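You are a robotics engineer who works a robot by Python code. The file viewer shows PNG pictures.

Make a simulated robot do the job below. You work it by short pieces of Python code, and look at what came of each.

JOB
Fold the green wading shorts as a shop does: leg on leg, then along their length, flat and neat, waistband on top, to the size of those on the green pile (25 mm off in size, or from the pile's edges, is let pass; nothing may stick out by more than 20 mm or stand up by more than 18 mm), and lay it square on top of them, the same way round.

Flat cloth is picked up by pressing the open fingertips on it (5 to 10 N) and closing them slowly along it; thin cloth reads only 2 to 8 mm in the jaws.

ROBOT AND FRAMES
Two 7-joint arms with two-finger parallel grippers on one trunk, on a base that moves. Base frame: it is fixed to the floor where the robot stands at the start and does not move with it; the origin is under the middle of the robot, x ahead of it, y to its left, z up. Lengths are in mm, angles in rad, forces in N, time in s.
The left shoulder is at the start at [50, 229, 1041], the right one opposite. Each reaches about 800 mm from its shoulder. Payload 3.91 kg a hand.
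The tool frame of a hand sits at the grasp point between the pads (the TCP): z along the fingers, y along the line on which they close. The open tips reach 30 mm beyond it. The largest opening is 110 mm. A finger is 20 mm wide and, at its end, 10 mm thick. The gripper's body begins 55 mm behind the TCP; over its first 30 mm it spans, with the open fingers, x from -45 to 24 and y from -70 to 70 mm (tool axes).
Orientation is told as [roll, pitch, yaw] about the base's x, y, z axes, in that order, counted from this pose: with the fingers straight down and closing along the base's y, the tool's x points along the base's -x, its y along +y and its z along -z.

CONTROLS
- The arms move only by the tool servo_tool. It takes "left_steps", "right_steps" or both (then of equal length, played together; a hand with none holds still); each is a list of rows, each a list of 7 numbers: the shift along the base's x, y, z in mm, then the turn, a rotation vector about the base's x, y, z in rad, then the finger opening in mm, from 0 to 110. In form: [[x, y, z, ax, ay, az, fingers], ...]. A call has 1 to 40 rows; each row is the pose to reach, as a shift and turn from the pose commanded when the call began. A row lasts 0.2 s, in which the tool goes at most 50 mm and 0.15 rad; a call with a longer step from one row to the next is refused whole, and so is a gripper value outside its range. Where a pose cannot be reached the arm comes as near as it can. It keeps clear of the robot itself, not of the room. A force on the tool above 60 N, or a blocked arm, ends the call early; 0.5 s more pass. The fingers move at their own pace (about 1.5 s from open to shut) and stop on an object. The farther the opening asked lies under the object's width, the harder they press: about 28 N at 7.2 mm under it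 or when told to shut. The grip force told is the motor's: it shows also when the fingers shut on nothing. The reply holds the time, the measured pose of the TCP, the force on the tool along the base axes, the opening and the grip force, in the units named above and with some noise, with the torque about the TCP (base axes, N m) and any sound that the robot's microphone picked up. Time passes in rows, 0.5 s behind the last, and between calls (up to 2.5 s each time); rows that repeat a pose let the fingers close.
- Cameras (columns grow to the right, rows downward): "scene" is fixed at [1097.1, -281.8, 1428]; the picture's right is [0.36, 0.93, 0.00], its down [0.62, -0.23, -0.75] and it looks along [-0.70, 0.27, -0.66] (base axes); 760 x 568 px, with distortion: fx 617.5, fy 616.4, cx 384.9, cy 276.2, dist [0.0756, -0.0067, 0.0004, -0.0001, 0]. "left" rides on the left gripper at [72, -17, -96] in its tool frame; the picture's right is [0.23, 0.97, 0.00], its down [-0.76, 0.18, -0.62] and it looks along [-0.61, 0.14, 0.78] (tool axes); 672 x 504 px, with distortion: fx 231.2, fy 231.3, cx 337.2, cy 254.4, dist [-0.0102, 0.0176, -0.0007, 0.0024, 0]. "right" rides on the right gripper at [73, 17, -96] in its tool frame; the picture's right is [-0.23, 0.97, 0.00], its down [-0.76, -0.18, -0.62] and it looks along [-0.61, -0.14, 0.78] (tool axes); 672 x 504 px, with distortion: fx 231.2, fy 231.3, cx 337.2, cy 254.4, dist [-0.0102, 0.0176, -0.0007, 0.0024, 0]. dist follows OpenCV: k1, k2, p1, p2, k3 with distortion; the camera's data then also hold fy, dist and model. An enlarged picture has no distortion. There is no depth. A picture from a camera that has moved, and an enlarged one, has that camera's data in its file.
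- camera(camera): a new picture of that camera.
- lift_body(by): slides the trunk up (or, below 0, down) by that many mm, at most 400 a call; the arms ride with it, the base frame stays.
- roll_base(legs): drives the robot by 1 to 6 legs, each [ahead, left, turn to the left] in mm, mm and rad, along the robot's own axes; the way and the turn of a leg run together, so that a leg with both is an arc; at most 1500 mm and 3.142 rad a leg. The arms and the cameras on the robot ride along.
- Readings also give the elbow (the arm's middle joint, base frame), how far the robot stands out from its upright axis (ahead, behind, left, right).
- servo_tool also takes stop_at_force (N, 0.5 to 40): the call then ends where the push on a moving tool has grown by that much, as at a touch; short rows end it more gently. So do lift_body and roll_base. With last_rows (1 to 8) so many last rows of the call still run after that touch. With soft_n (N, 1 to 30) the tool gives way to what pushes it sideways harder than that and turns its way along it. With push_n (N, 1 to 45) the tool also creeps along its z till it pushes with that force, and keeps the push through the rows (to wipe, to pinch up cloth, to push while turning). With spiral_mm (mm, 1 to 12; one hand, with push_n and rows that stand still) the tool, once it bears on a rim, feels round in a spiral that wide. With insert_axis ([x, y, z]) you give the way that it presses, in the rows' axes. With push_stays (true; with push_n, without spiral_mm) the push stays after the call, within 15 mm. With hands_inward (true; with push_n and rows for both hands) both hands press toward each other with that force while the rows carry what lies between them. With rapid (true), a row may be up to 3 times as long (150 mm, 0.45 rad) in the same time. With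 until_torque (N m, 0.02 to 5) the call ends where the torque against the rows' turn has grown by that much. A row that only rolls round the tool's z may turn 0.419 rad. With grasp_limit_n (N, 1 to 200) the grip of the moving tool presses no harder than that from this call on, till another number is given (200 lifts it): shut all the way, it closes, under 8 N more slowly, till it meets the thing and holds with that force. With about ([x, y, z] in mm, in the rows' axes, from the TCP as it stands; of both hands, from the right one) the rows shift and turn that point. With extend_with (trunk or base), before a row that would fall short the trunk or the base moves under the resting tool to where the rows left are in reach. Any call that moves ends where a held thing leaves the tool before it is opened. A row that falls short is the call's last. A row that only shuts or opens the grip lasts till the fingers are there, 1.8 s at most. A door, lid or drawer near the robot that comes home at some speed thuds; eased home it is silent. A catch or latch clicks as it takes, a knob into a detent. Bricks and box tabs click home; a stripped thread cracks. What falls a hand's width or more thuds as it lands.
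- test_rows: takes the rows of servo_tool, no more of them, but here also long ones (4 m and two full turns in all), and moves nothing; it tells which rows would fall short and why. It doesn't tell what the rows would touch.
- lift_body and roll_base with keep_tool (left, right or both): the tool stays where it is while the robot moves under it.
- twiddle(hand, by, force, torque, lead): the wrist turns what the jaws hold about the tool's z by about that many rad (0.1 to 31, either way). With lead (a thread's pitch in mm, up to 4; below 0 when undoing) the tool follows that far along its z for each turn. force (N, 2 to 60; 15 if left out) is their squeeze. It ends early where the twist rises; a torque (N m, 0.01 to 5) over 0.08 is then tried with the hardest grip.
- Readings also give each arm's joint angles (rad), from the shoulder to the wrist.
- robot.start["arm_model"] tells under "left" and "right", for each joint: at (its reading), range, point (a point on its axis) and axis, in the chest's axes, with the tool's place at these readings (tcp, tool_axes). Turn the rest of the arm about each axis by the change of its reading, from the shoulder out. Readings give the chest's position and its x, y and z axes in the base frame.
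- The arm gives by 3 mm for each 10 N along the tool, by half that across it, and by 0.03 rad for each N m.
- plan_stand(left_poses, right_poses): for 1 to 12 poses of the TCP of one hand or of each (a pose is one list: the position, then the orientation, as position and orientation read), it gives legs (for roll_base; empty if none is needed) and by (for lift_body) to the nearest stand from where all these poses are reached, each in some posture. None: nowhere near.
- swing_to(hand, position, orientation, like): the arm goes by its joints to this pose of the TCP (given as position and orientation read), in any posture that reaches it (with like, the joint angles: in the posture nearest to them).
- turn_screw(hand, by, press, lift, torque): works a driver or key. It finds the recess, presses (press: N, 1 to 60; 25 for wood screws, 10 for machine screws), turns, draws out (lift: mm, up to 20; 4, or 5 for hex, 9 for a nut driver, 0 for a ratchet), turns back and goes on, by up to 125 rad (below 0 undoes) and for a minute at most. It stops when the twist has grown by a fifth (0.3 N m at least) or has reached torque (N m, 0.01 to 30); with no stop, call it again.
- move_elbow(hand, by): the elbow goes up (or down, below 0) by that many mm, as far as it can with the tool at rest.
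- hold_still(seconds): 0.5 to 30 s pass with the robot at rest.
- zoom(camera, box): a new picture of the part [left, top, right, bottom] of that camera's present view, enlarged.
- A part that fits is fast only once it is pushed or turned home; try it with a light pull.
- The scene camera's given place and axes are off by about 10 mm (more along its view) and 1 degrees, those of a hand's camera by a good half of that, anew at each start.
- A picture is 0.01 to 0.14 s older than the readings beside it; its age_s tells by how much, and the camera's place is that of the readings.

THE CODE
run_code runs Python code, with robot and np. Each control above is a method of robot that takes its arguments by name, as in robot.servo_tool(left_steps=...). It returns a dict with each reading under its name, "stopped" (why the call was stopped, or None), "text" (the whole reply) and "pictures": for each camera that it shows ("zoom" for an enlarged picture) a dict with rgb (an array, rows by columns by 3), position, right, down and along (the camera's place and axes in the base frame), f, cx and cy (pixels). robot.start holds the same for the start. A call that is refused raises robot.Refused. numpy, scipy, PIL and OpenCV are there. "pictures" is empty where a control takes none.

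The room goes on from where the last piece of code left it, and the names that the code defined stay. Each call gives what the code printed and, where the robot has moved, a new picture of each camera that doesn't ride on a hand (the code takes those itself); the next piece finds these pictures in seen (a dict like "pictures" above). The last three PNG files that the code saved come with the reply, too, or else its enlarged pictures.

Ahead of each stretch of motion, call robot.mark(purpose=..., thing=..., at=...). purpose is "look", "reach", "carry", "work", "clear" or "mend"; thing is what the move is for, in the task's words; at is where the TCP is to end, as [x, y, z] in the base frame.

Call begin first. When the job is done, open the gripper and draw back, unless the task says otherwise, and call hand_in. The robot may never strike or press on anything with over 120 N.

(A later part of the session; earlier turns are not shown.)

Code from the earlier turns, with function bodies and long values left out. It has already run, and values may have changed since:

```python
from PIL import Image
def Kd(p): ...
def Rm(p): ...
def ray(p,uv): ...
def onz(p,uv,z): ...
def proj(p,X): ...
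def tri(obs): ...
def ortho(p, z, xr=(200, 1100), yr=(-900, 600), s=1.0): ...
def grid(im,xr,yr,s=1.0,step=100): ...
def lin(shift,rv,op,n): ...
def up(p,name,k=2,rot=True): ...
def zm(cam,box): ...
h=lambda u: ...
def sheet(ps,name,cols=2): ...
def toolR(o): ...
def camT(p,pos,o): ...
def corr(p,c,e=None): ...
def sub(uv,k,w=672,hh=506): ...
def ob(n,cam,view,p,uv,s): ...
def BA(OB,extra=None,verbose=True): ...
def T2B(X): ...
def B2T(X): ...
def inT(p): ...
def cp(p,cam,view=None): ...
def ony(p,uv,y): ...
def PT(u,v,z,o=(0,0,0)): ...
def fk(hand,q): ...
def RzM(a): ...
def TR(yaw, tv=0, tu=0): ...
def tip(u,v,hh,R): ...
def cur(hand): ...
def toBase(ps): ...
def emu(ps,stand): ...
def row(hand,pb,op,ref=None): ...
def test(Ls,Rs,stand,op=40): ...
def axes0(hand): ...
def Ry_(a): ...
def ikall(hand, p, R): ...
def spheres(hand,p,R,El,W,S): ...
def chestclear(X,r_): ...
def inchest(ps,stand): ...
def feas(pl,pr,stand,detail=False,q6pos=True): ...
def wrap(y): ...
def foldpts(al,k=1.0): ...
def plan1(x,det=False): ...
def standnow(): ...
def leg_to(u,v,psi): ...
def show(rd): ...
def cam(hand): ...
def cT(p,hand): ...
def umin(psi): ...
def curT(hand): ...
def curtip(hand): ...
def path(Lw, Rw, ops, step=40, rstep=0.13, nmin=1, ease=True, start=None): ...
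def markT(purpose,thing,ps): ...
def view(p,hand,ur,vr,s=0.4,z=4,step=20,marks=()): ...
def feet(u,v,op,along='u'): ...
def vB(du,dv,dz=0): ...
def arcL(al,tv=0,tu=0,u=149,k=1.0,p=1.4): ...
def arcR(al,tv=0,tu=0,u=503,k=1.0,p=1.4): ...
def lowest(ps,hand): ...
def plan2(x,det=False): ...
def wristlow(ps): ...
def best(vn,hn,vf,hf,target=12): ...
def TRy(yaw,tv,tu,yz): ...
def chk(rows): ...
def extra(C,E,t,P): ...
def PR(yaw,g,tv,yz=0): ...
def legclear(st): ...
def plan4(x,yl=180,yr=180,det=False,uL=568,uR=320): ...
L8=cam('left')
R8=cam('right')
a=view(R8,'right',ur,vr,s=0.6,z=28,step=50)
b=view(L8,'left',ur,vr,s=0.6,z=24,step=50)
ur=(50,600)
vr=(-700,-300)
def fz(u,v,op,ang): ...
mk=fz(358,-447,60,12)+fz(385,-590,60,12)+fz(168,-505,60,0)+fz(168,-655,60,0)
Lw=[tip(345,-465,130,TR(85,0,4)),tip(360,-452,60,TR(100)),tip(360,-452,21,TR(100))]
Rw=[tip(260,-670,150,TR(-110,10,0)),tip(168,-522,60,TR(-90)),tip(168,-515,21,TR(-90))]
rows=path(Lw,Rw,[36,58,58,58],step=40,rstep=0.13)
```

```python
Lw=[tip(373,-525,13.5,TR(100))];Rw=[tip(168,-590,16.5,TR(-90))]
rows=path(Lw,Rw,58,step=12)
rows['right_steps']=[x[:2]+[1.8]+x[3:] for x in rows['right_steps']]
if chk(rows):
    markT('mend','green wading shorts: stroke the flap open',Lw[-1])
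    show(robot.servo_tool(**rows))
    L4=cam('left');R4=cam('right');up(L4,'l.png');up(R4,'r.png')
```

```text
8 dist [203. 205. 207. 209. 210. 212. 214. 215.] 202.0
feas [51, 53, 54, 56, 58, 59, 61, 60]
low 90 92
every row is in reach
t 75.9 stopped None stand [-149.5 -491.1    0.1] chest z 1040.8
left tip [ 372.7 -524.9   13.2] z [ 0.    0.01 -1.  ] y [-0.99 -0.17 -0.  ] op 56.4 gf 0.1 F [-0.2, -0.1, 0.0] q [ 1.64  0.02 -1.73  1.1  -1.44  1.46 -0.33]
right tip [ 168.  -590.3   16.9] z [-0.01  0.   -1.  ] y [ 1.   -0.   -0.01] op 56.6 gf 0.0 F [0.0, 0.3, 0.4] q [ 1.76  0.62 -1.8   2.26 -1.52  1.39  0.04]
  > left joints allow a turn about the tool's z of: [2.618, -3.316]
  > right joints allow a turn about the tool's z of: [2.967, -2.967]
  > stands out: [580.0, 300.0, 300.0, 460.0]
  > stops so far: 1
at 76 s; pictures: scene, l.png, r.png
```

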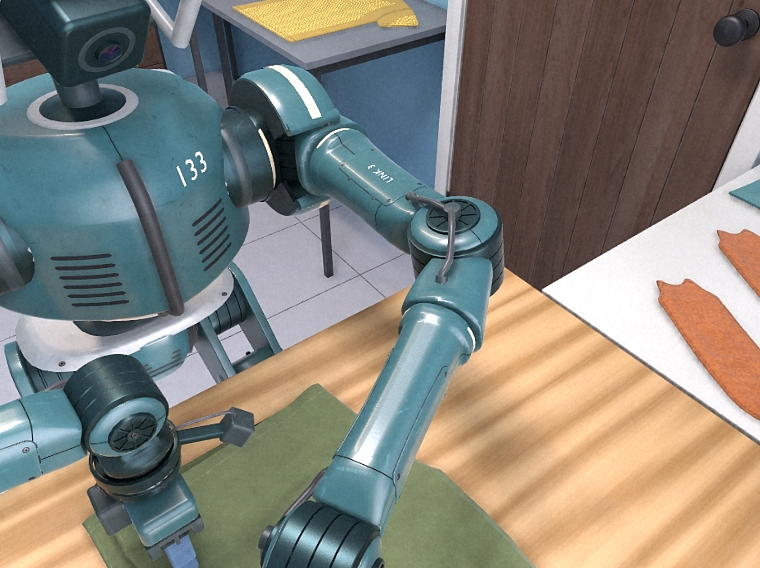

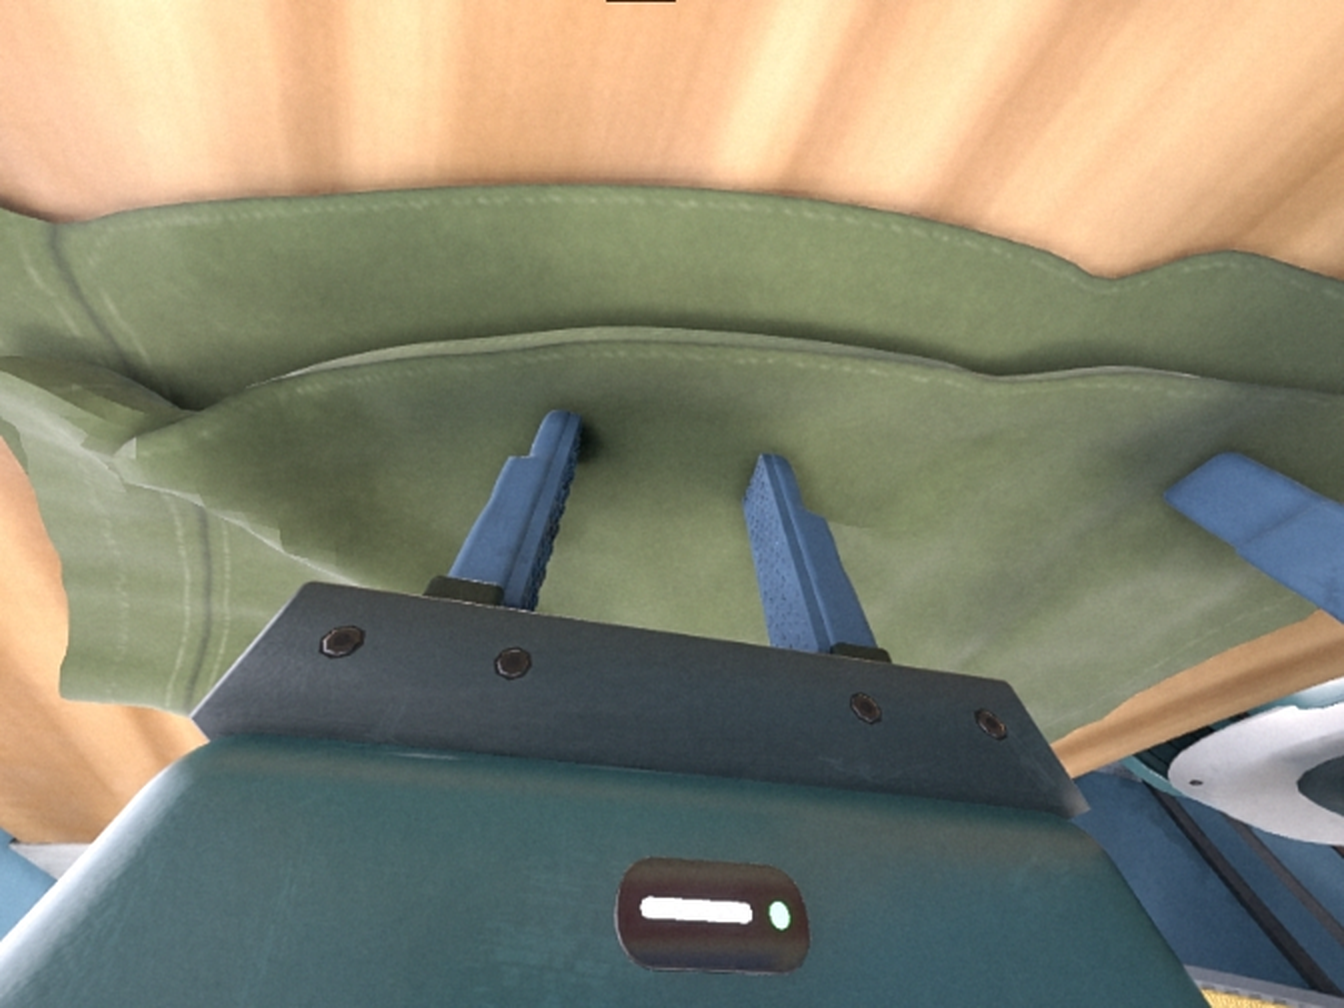

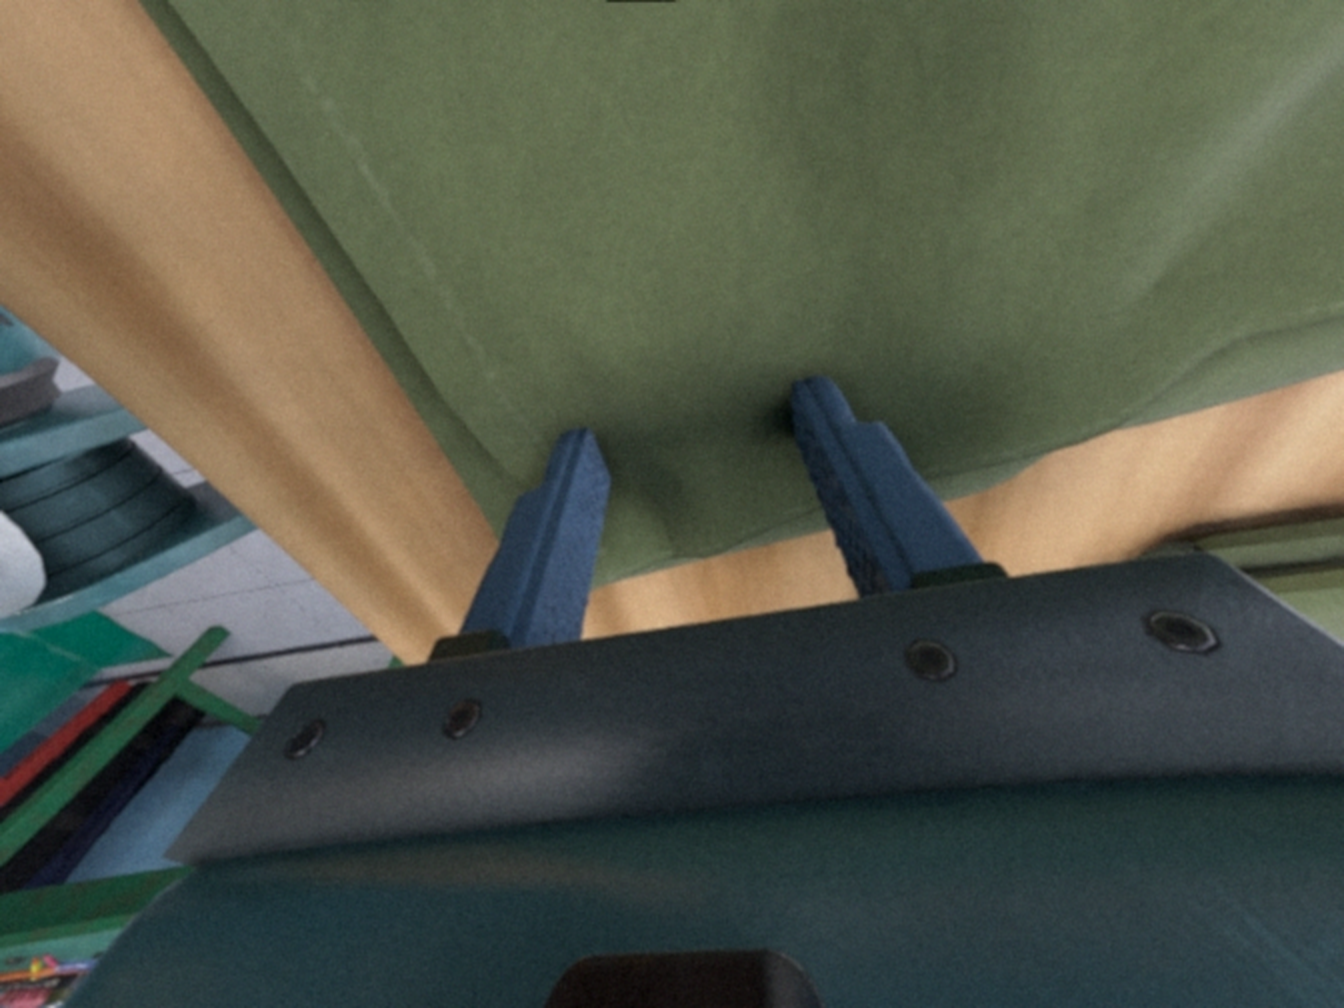

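```python
Lw=[tip(384,-588,13.2,TR(100)),tip(386,-600,30,TR(100)),tip(385,-545,130,TR(97))]
Rw=[tip(166,-652,16.5,TR(-90)),tip(166,-664,32,TR(-90)),tip(175,-650,130,TR(-90,15))]
r1=path(Lw[:1],Rw[:1],58,step=12,ease=False);chk(r1)
r2=path(Lw[1:],Rw[1:],58,step=30,start={'left':Lw[0],'right':Rw[0]})
def join(*parts):
    out={}
    for hd in('left','right'):
        ps=[p for part in parts for p in part[0][hd]];ops=[o for part in parts for o in part[1][hd]]
        out[hd+'_steps']=[[float(x) for x in row(hd,toBase(p),o)] for p,o in zip(ps,ops)]
    path.poses={hd:[p for part in parts for p in part[0][hd]] for hd in('left','right')}
    return out
def part(*a,**k):
    r_=path(*a,**k);return dict(path.poses),{hd:[x[6] for x in r_[hd+'_steps']] for hd in path.poses}
rows=join(part(Lw[:1],Rw[:1],58,step=12,ease=False),part(Lw[1:],Rw[1:],58,step=30,start={'left':Lw[0],'right':Rw[0]}))
if chk(rows):
    markT('mend','green wading shorts: stroke the flap open',Lw[-1])
    show(robot.servo_tool(**rows))
    L4=cam('left');R4=cam('right');up(L4,'l.png');up(R4,'r.png')
```

```text
6 dist [217. 219. 221. 223. 225. 227.] 215.0
feas [55, 49, 44, 38, 32, 25]
low 90 93
every row is in reach
12 dist [217. 219. 221. 223. 225. 227. 229. 229. 228. 228. 231. 235.] 215.0
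feas [55, 49, 44, 38, 32, 25, 18, 16, 18, 23, 33, 39]
low 90 93
every row is in reach
t 78.9 stopped None stand [-149.5 -491.1    0.1] chest z 1040.8
left tip [ 384.8 -544.8  130.1] z [-0. -0. -1.] y [-0.99 -0.13  0.  ] op 56.4 gf 0.0 F [0.0, -0.3, 0.1] q [ 1.8  -0.09 -1.62  0.87 -1.35  1.67 -0.47]
right tip [ 174.9 -650.2  130.3] z [ 0.    0.26 -0.97] y [1. 0. 0.] op 56.6 gf 0.0 F [0.6, -0.5, 0.9] q [ 1.96  1.07 -1.62  2.29 -1.16  1.42 -0.34]
  > left joints allow a turn about the tool's z of: [2.443, -3.491]
  > right joints allow a turn about the tool's z of: [3.665, -2.618]
  > stands out: [590.0, 300.0, 300.0, 550.0]
  > stops so far: 1
at 79 s; pictures: scene, l.png, r.png
```

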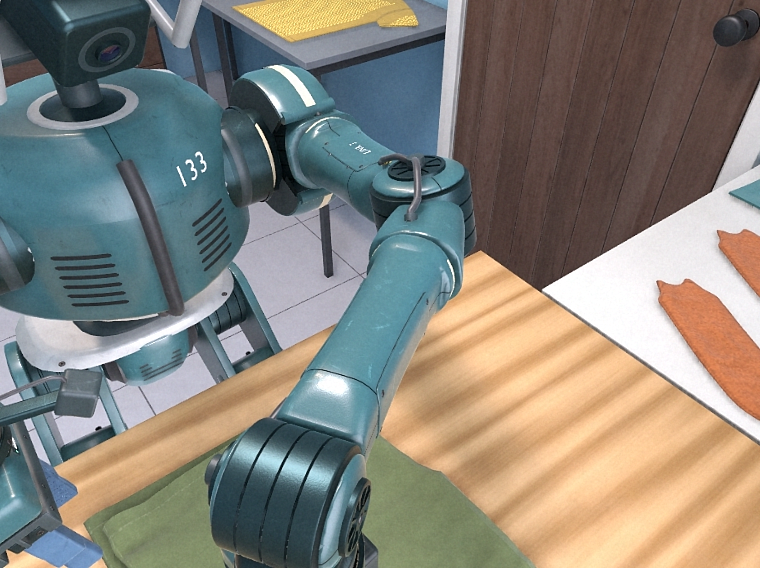

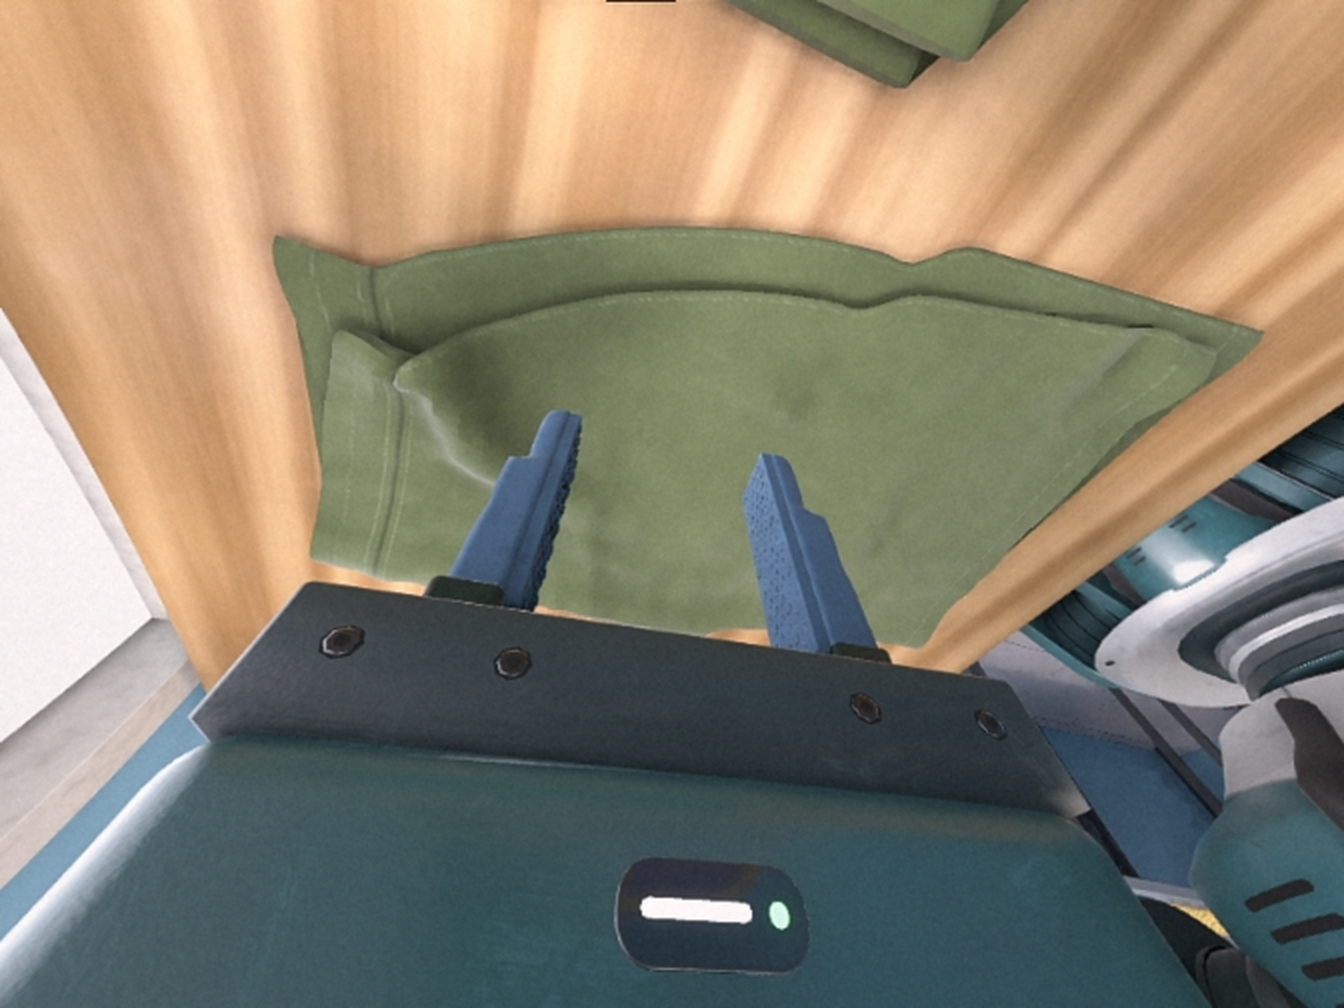

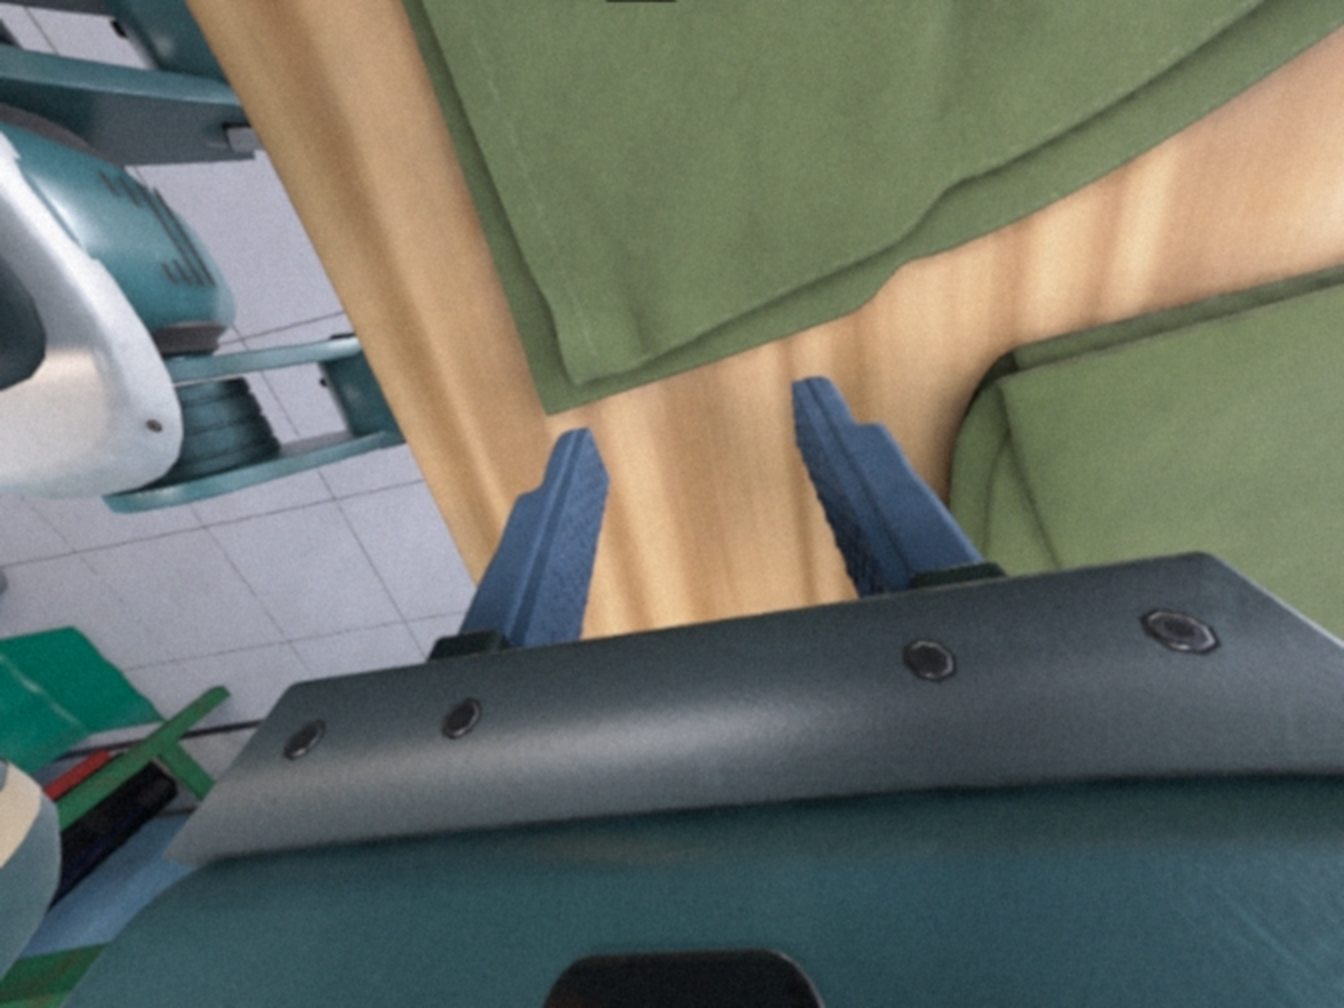

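```python
L9,R9=L4,R4
ZL9=zm('left',[120,100,400,310])
ur=(50,620);vr=(-700,-280)
a=view(L9,'left',ur,vr,s=0.6,z=16,step=50);b=view(R9,'right',ur,vr,s=0.6,z=14,step=50)
Image.fromarray(np.hstack([a,b])).save('a.png');up(ZL9,'b.png')
```

```text
at 79 s; pictures: a.png, b.png
```

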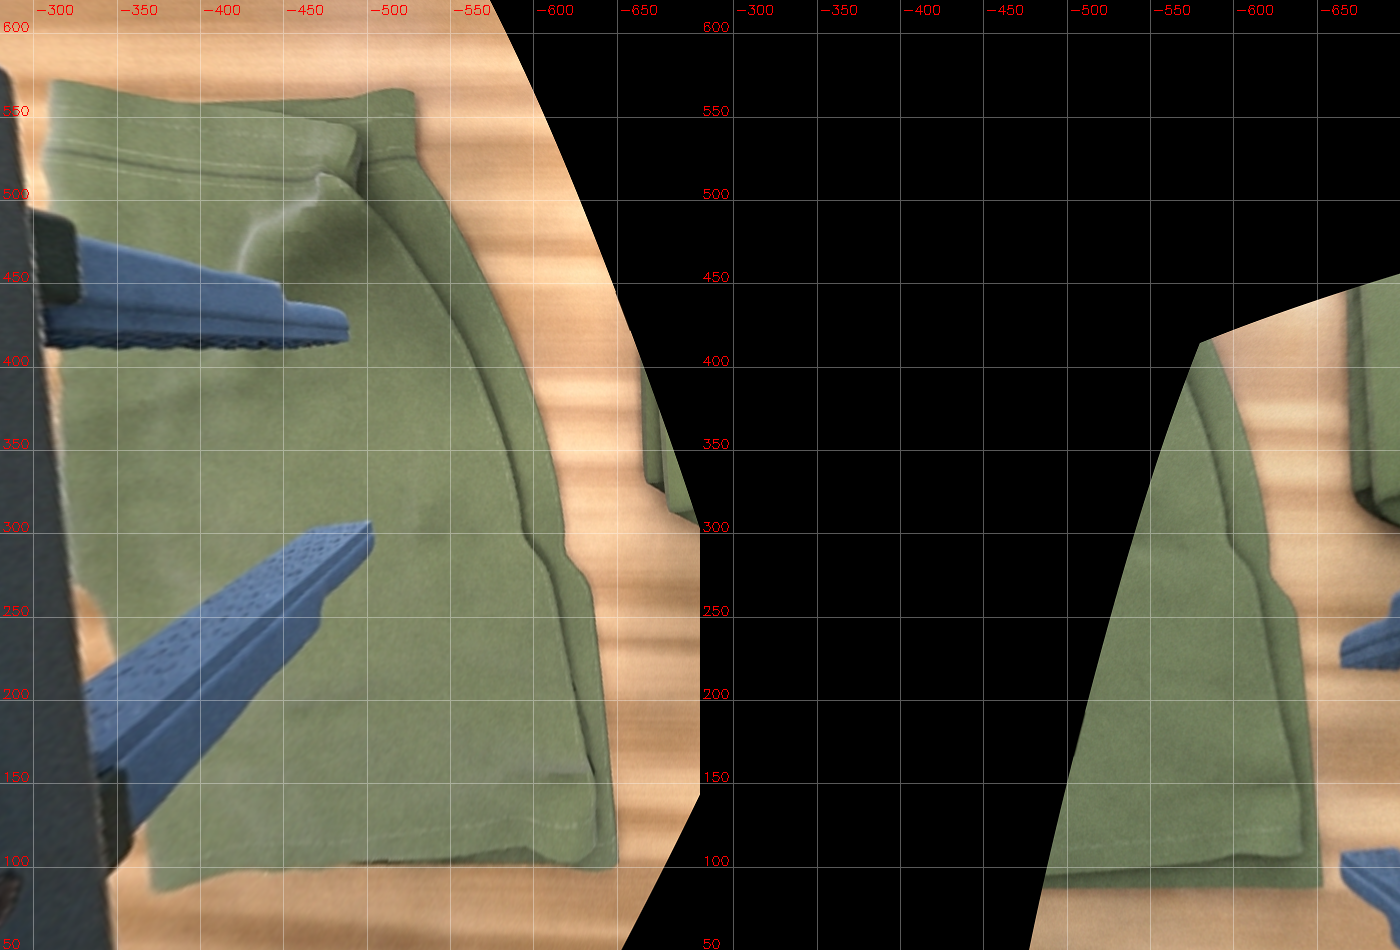

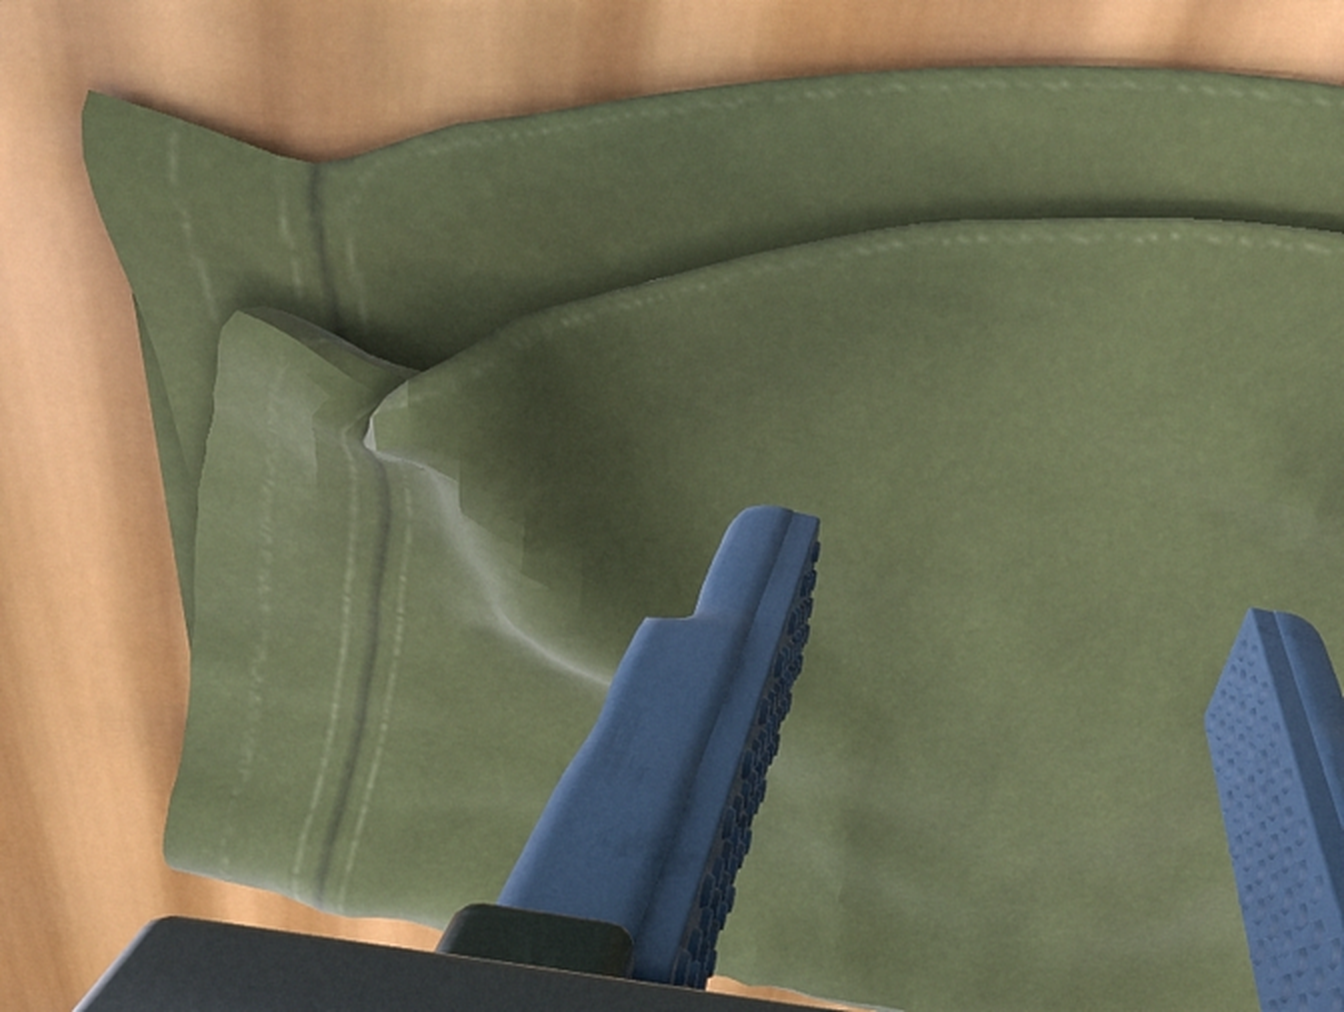

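```python
s3=(*standnow(),0)
Lw=[tip(505,-480,70,TR(95,-5,24)),tip(527,-468,27,TR(95,-5,28))]
Rw=[tip(290,-575,60,TR(-90,20)),tip(305,-555,22,TR(-90,20))]
rows=path(Lw,Rw,[56,15,8],step=25,rstep=0.1)
print(feas(tip(549,-494,20,TR(95,-5,28)),tip(305,-568,16,TR(-90,20)),s3,True))
if chk(rows):
    markT('mend','green wading shorts: slide the upper half true',Lw[-1])
    show(robot.servo_tool(**rows))
    show(robot.servo_tool(left_steps=[[0,0,0,0,0,0,8]]*9,right_steps=[[0,0,0,0,0,0,8]]*9,push_n=3.5))
    L4=cam('left');R4=cam('right');up(L4,'l.png');up(R4,'r.png')
```

```text
(23, {'L': 23, 'R': 134, 'gap': 73, 'DL': 587, 'DR': 412, 'qL': array([ 1.6 , -0.04, -1.83,  0.7 , -1.64,  1.01, -0.69]), 'qR': array([ 1.58,  0.69, -1.66,  1.79, -1.42,  1.18, -0.5 ])})
10 dist [234. 233. 233. 232. 233. 233. 235. 236. 238. 238.] 235.0
feas [39, 40, 42, 45, 48, 52, 56, 55, 54, 53]
low 60 78
every row is in reach
t 81.9 stopped None stand [-149.5 -491.1    0.1] chest z 1040.3
left tip [ 527.  -468.5   27.1] z [ 0.47 -0.09 -0.88] y [-0.88 -0.09 -0.46] op 8.6 gf 0.0 F [-0.1, 0.3, 0.2] q [ 1.62  0.13 -1.78  0.99 -1.76  1.05 -0.55]
right tip [ 305.  -554.4   22. ] z [-0.    0.34 -0.94] y [ 1. -0. -0.] op 8.2 gf 0.1 F [0.6, -0.3, 1.0] q [ 1.66  0.64 -1.73  1.78 -1.37  1.14 -0.48]
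  > left joints allow a turn about the tool's z of: [2.443, -3.665]
  > right joints allow a turn about the tool's z of: [4.014, -2.443]
  > stands out: [690.0, 300.0, 320.0, 460.0]
  > stops so far: 1
t 84.0 stopped None stand [-149.5 -491.1    0.1] chest z 1040.4
left tip [ 531.8 -469.5   18.4] z [ 0.47 -0.09 -0.88] y [-0.88 -0.09 -0.46] op 8.6 gf 0.0 F [-1.1, 0.3, 2.2] q [ 1.6   0.11 -1.78  0.95 -1.76  1.04 -0.57]
right tip [ 305.  -553.3   18.1] z [ 0.    0.34 -0.94] y [ 1. -0. -0.] op 8.2 gf 0.0 F [1.8, -0.8, 2.6] q [ 1.65  0.64 -1.74  1.78 -1.38  1.13 -0.48]
  > left joints allow a turn about the tool's z of: [2.443, -3.665]
  > right joints allow a turn about the tool's z of: [4.014, -2.443]
  > stands out: [690.0, 300.0, 310.0, 460.0]
  > stops so far: 1
at 84 s; pictures: scene, l.png, r.png
```

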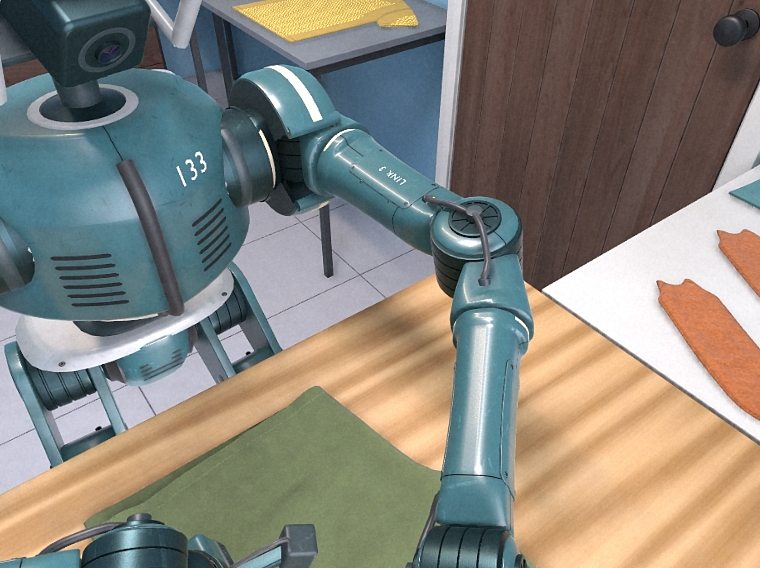

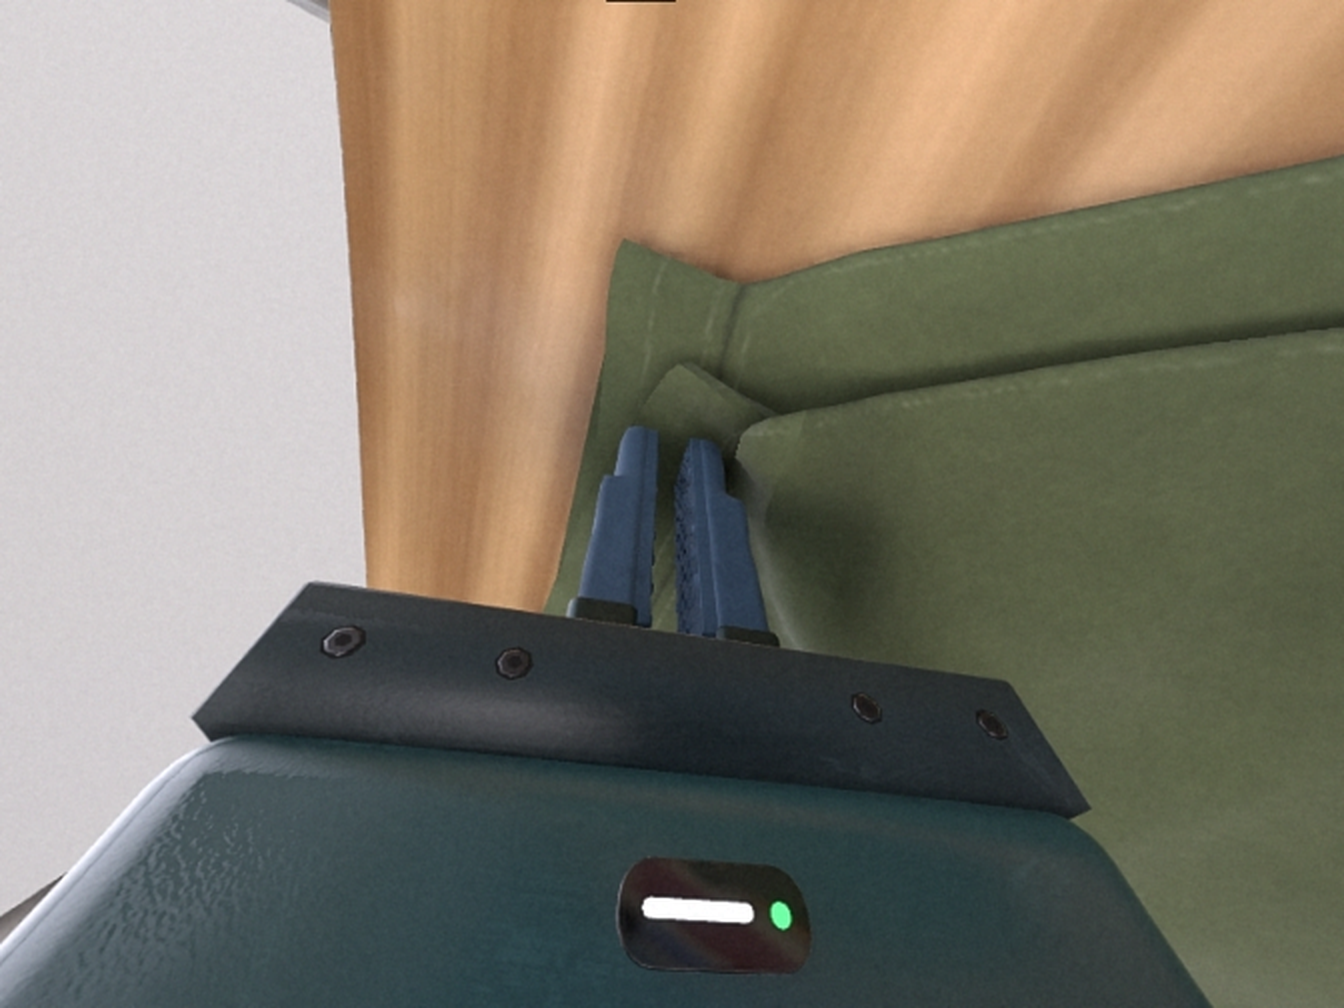

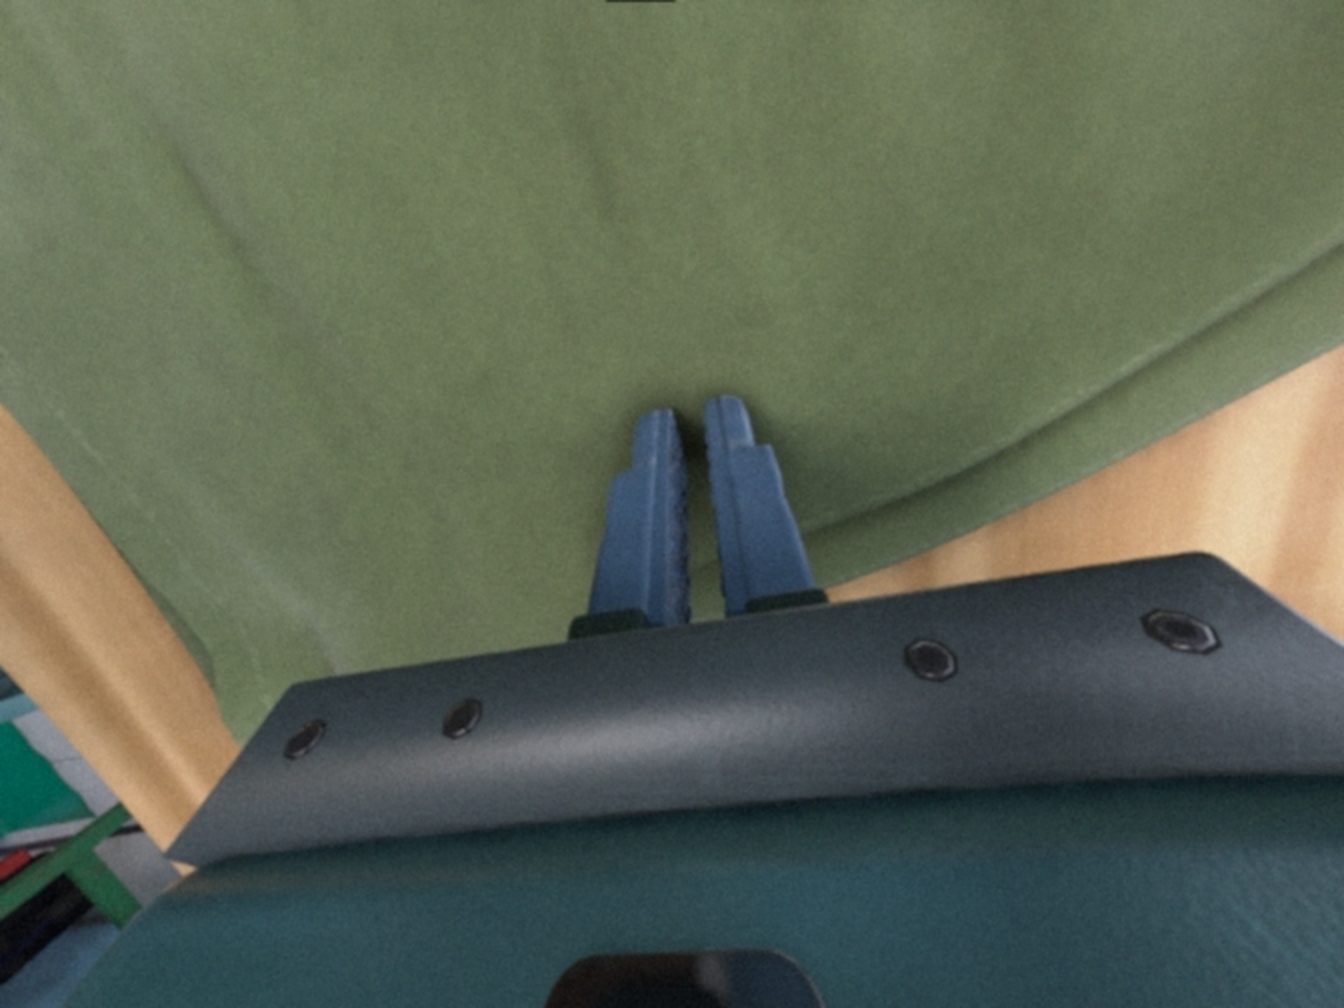

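```python
fr=[.12,.3,.5,.7,.88,1]
robot.mark(purpose='mend',thing='green wading shorts: slide the upper half true',at=[float(x) for x in T2B(curT('left')[0]+[22,-24,0])])
show(robot.servo_tool(left_steps=[vB(22*f,-24*f)+[0,0,0,8] for f in fr],right_steps=[vB(1*f,-13*f)+[0,0,0,8] for f in fr]))
La,Ra=L4,R4
L4=cam('left');R4=cam('right');up(L4,'l.png')
ur=(250,620);vr=(-660,-420)
Image.fromarray(np.hstack([view(La,'left',ur,vr,s=0.5,z=12,step=20),view(L4,'left',ur,vr,s=0.5,z=12,step=20)])).save('a.png')
ur=(150,450);vr=(-700,-480)
Image.fromarray(np.hstack([view(Ra,'right',ur,vr,s=0.5,z=12,step=20),view(R4,'right',ur,vr,s=0.5,z=12,step=20)])).save('b.png')
```

```text
t 85.5 stopped None stand [-149.5 -491.1    0.1] chest z 1040.4
left tip [ 553.1 -492.9   18.4] z [ 0.47 -0.08 -0.88] y [-0.88 -0.09 -0.46] op 8.6 gf 0.1 F [-1.8, 1.3, 2.5] q [ 1.57 -0.05 -1.74  0.66 -1.71  1.04 -0.71]
right tip [ 305.7 -565.9   18. ] z [ 0.    0.34 -0.94] y [ 1. -0.  0.] op 8.2 gf 0.1 F [0.7, -0.1, 2.5] q [ 1.64  0.68 -1.73  1.79 -1.37  1.14 -0.51]
  > left joints allow a turn about the tool's z of: [2.269, -3.665]
  > right joints allow a turn about the tool's z of: [4.014, -2.443]
  > stands out: [710.0, 300.0, 300.0, 470.0]
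  > stops so far: 1
at 86 s; pictures: scene, l.png, a.png, b.png
```

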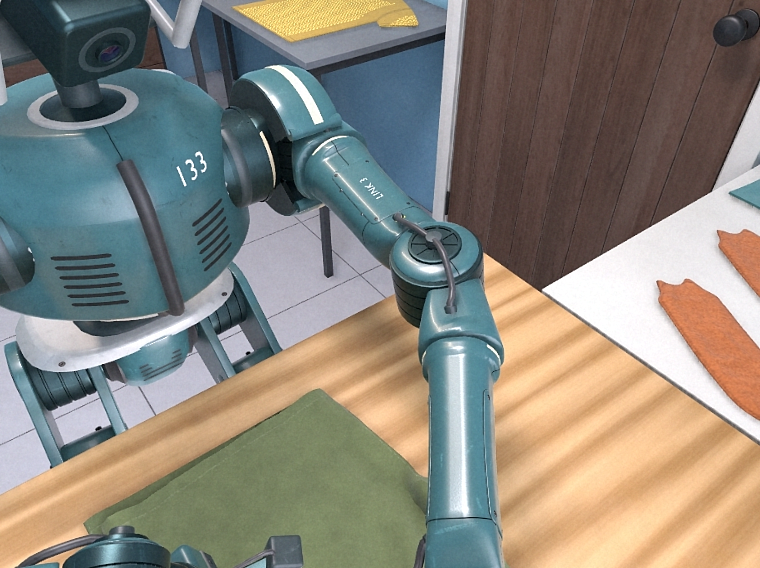

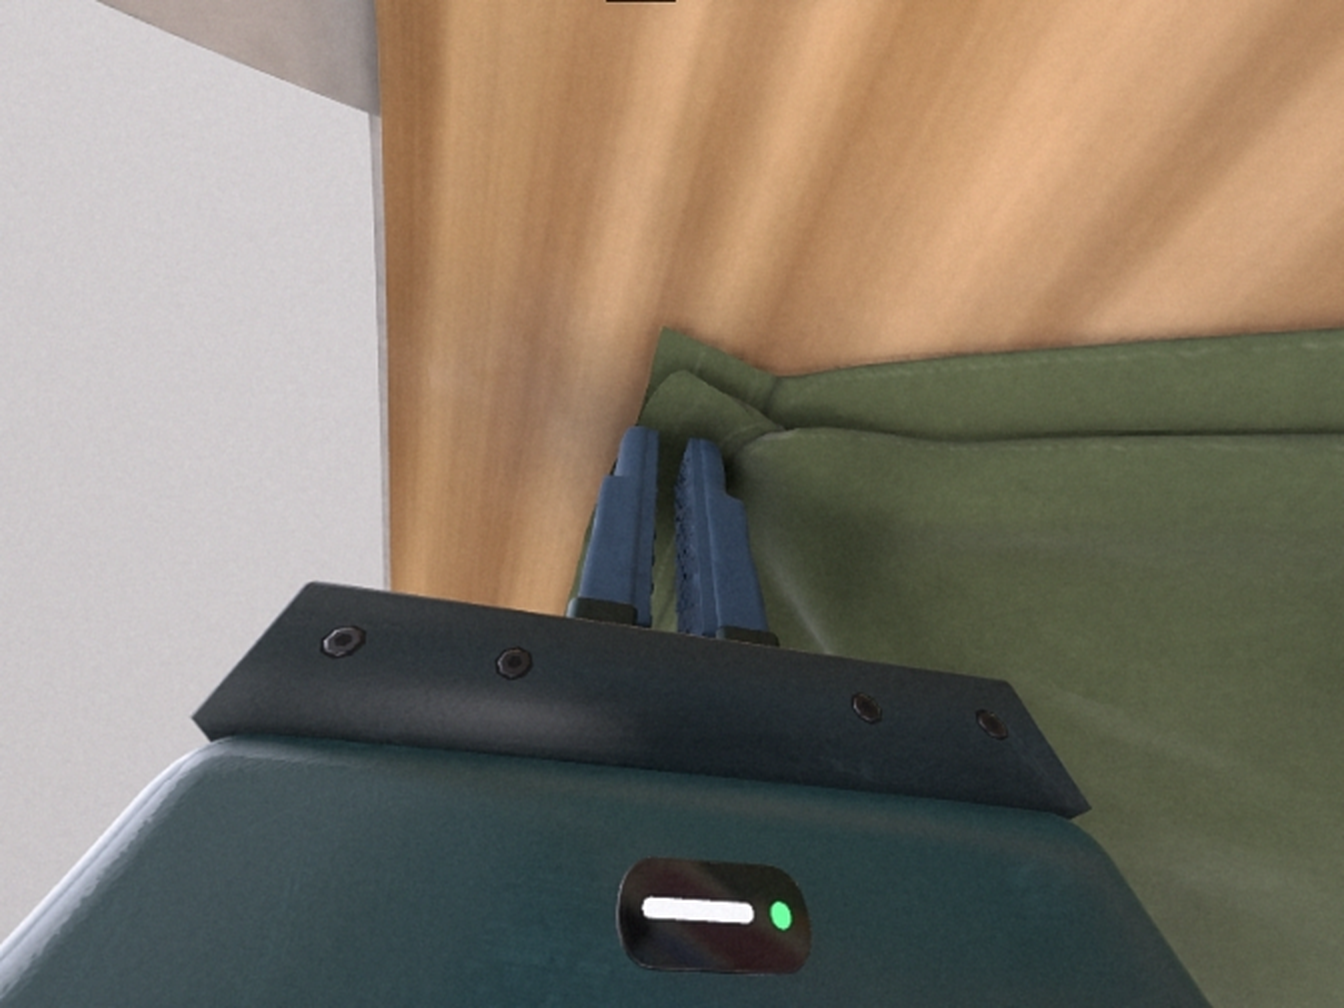

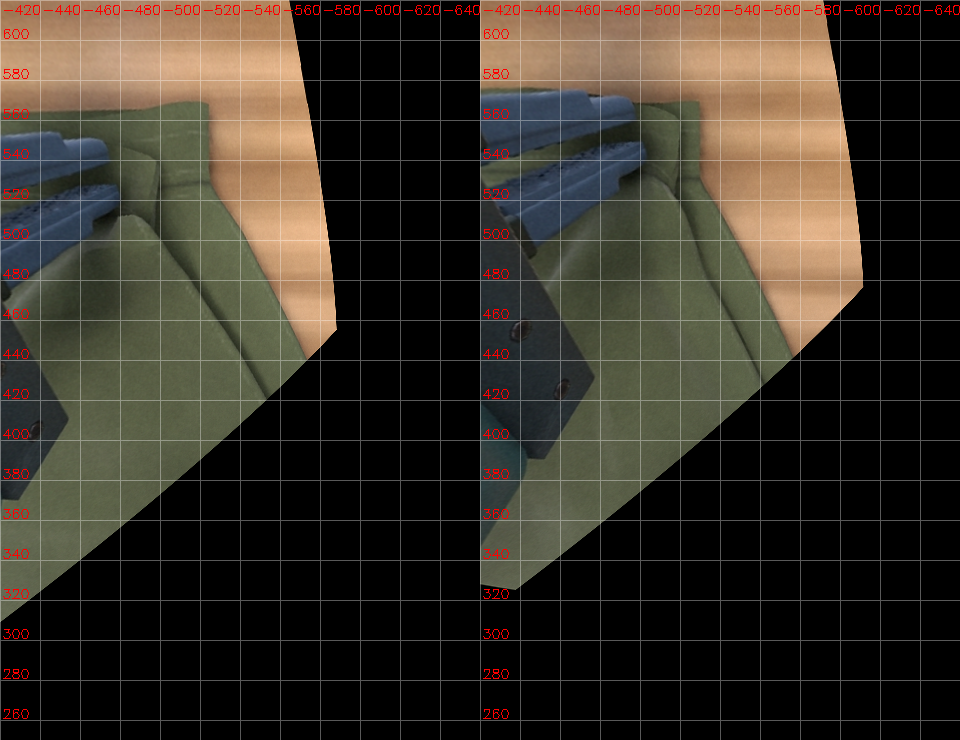

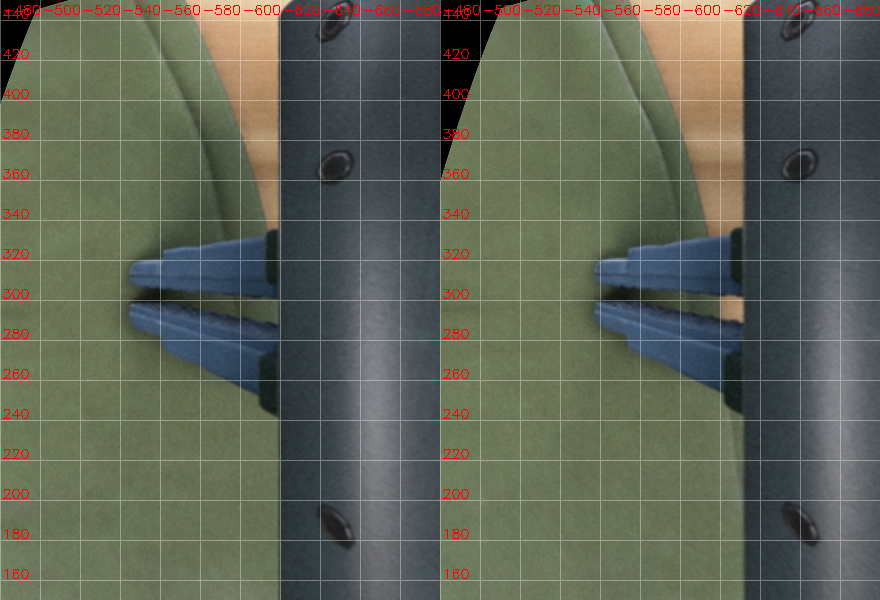

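```python
GT=32
Lw=[tip(545,-485,50,TR(95,-3,26)),tip(400,-400,85,TRy(90,15,10,7)),tip(287,-338,52,TRy(90,GT,0,7))]
Rw=[tip(305,-570,40,TR(-90,22)),tip(300,-595,55,TRy(-90,28,0,5)),tip(296,-612,48,TRy(-90,GT,0,8))]
rows=path(Lw,Rw,[8,15,35,50],step=36,rstep=0.12)
if chk(rows):
    markT('reach','green wading shorts: both ends of the second fold line',Lw[-1])
    show(robot.servo_tool(**rows))
    L4=cam('left');R4=cam('right');up(L4,'l.png');up(R4,'r.png')
```

```text
10 dist [257. 250. 237. 225. 219. 221. 231. 245. 264. 274.] 258.0
feas [20, 23, 35, 56, 77, 73, 73, 77, 72, 68]
low 73 66
every row is in reach
t 88.1 stopped None stand [-149.5 -491.1    0.1] chest z 1040.2
left tip [ 287.8 -338.1   51.3] z [-0.06  0.52 -0.85] y [-0.99 -0.12  0.  ] op 51.1 gf 0.1 F [0.3, 0.0, -0.4] q [ 1.88  0.29 -1.99  1.65 -1.4   1.78 -0.2 ]
right tip [ 296.5 -612.3   47.9] z [-0.08  0.53 -0.84] y [ 0.99  0.13 -0.  ] op 51.1 gf 0.0 F [1.6, -0.8, 2.0] q [ 1.57  0.9  -1.6   1.79 -1.14  1.16 -0.91]
  > left joints allow a turn about the tool's z of: [2.793, -3.316]
  > right joints allow a turn about the tool's z of: [4.363, -2.094]
  > stands out: [510.0, 300.0, 360.0, 520.0]
  > stops so far: 1
at 88 s; pictures: scene, l.png, r.png
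```

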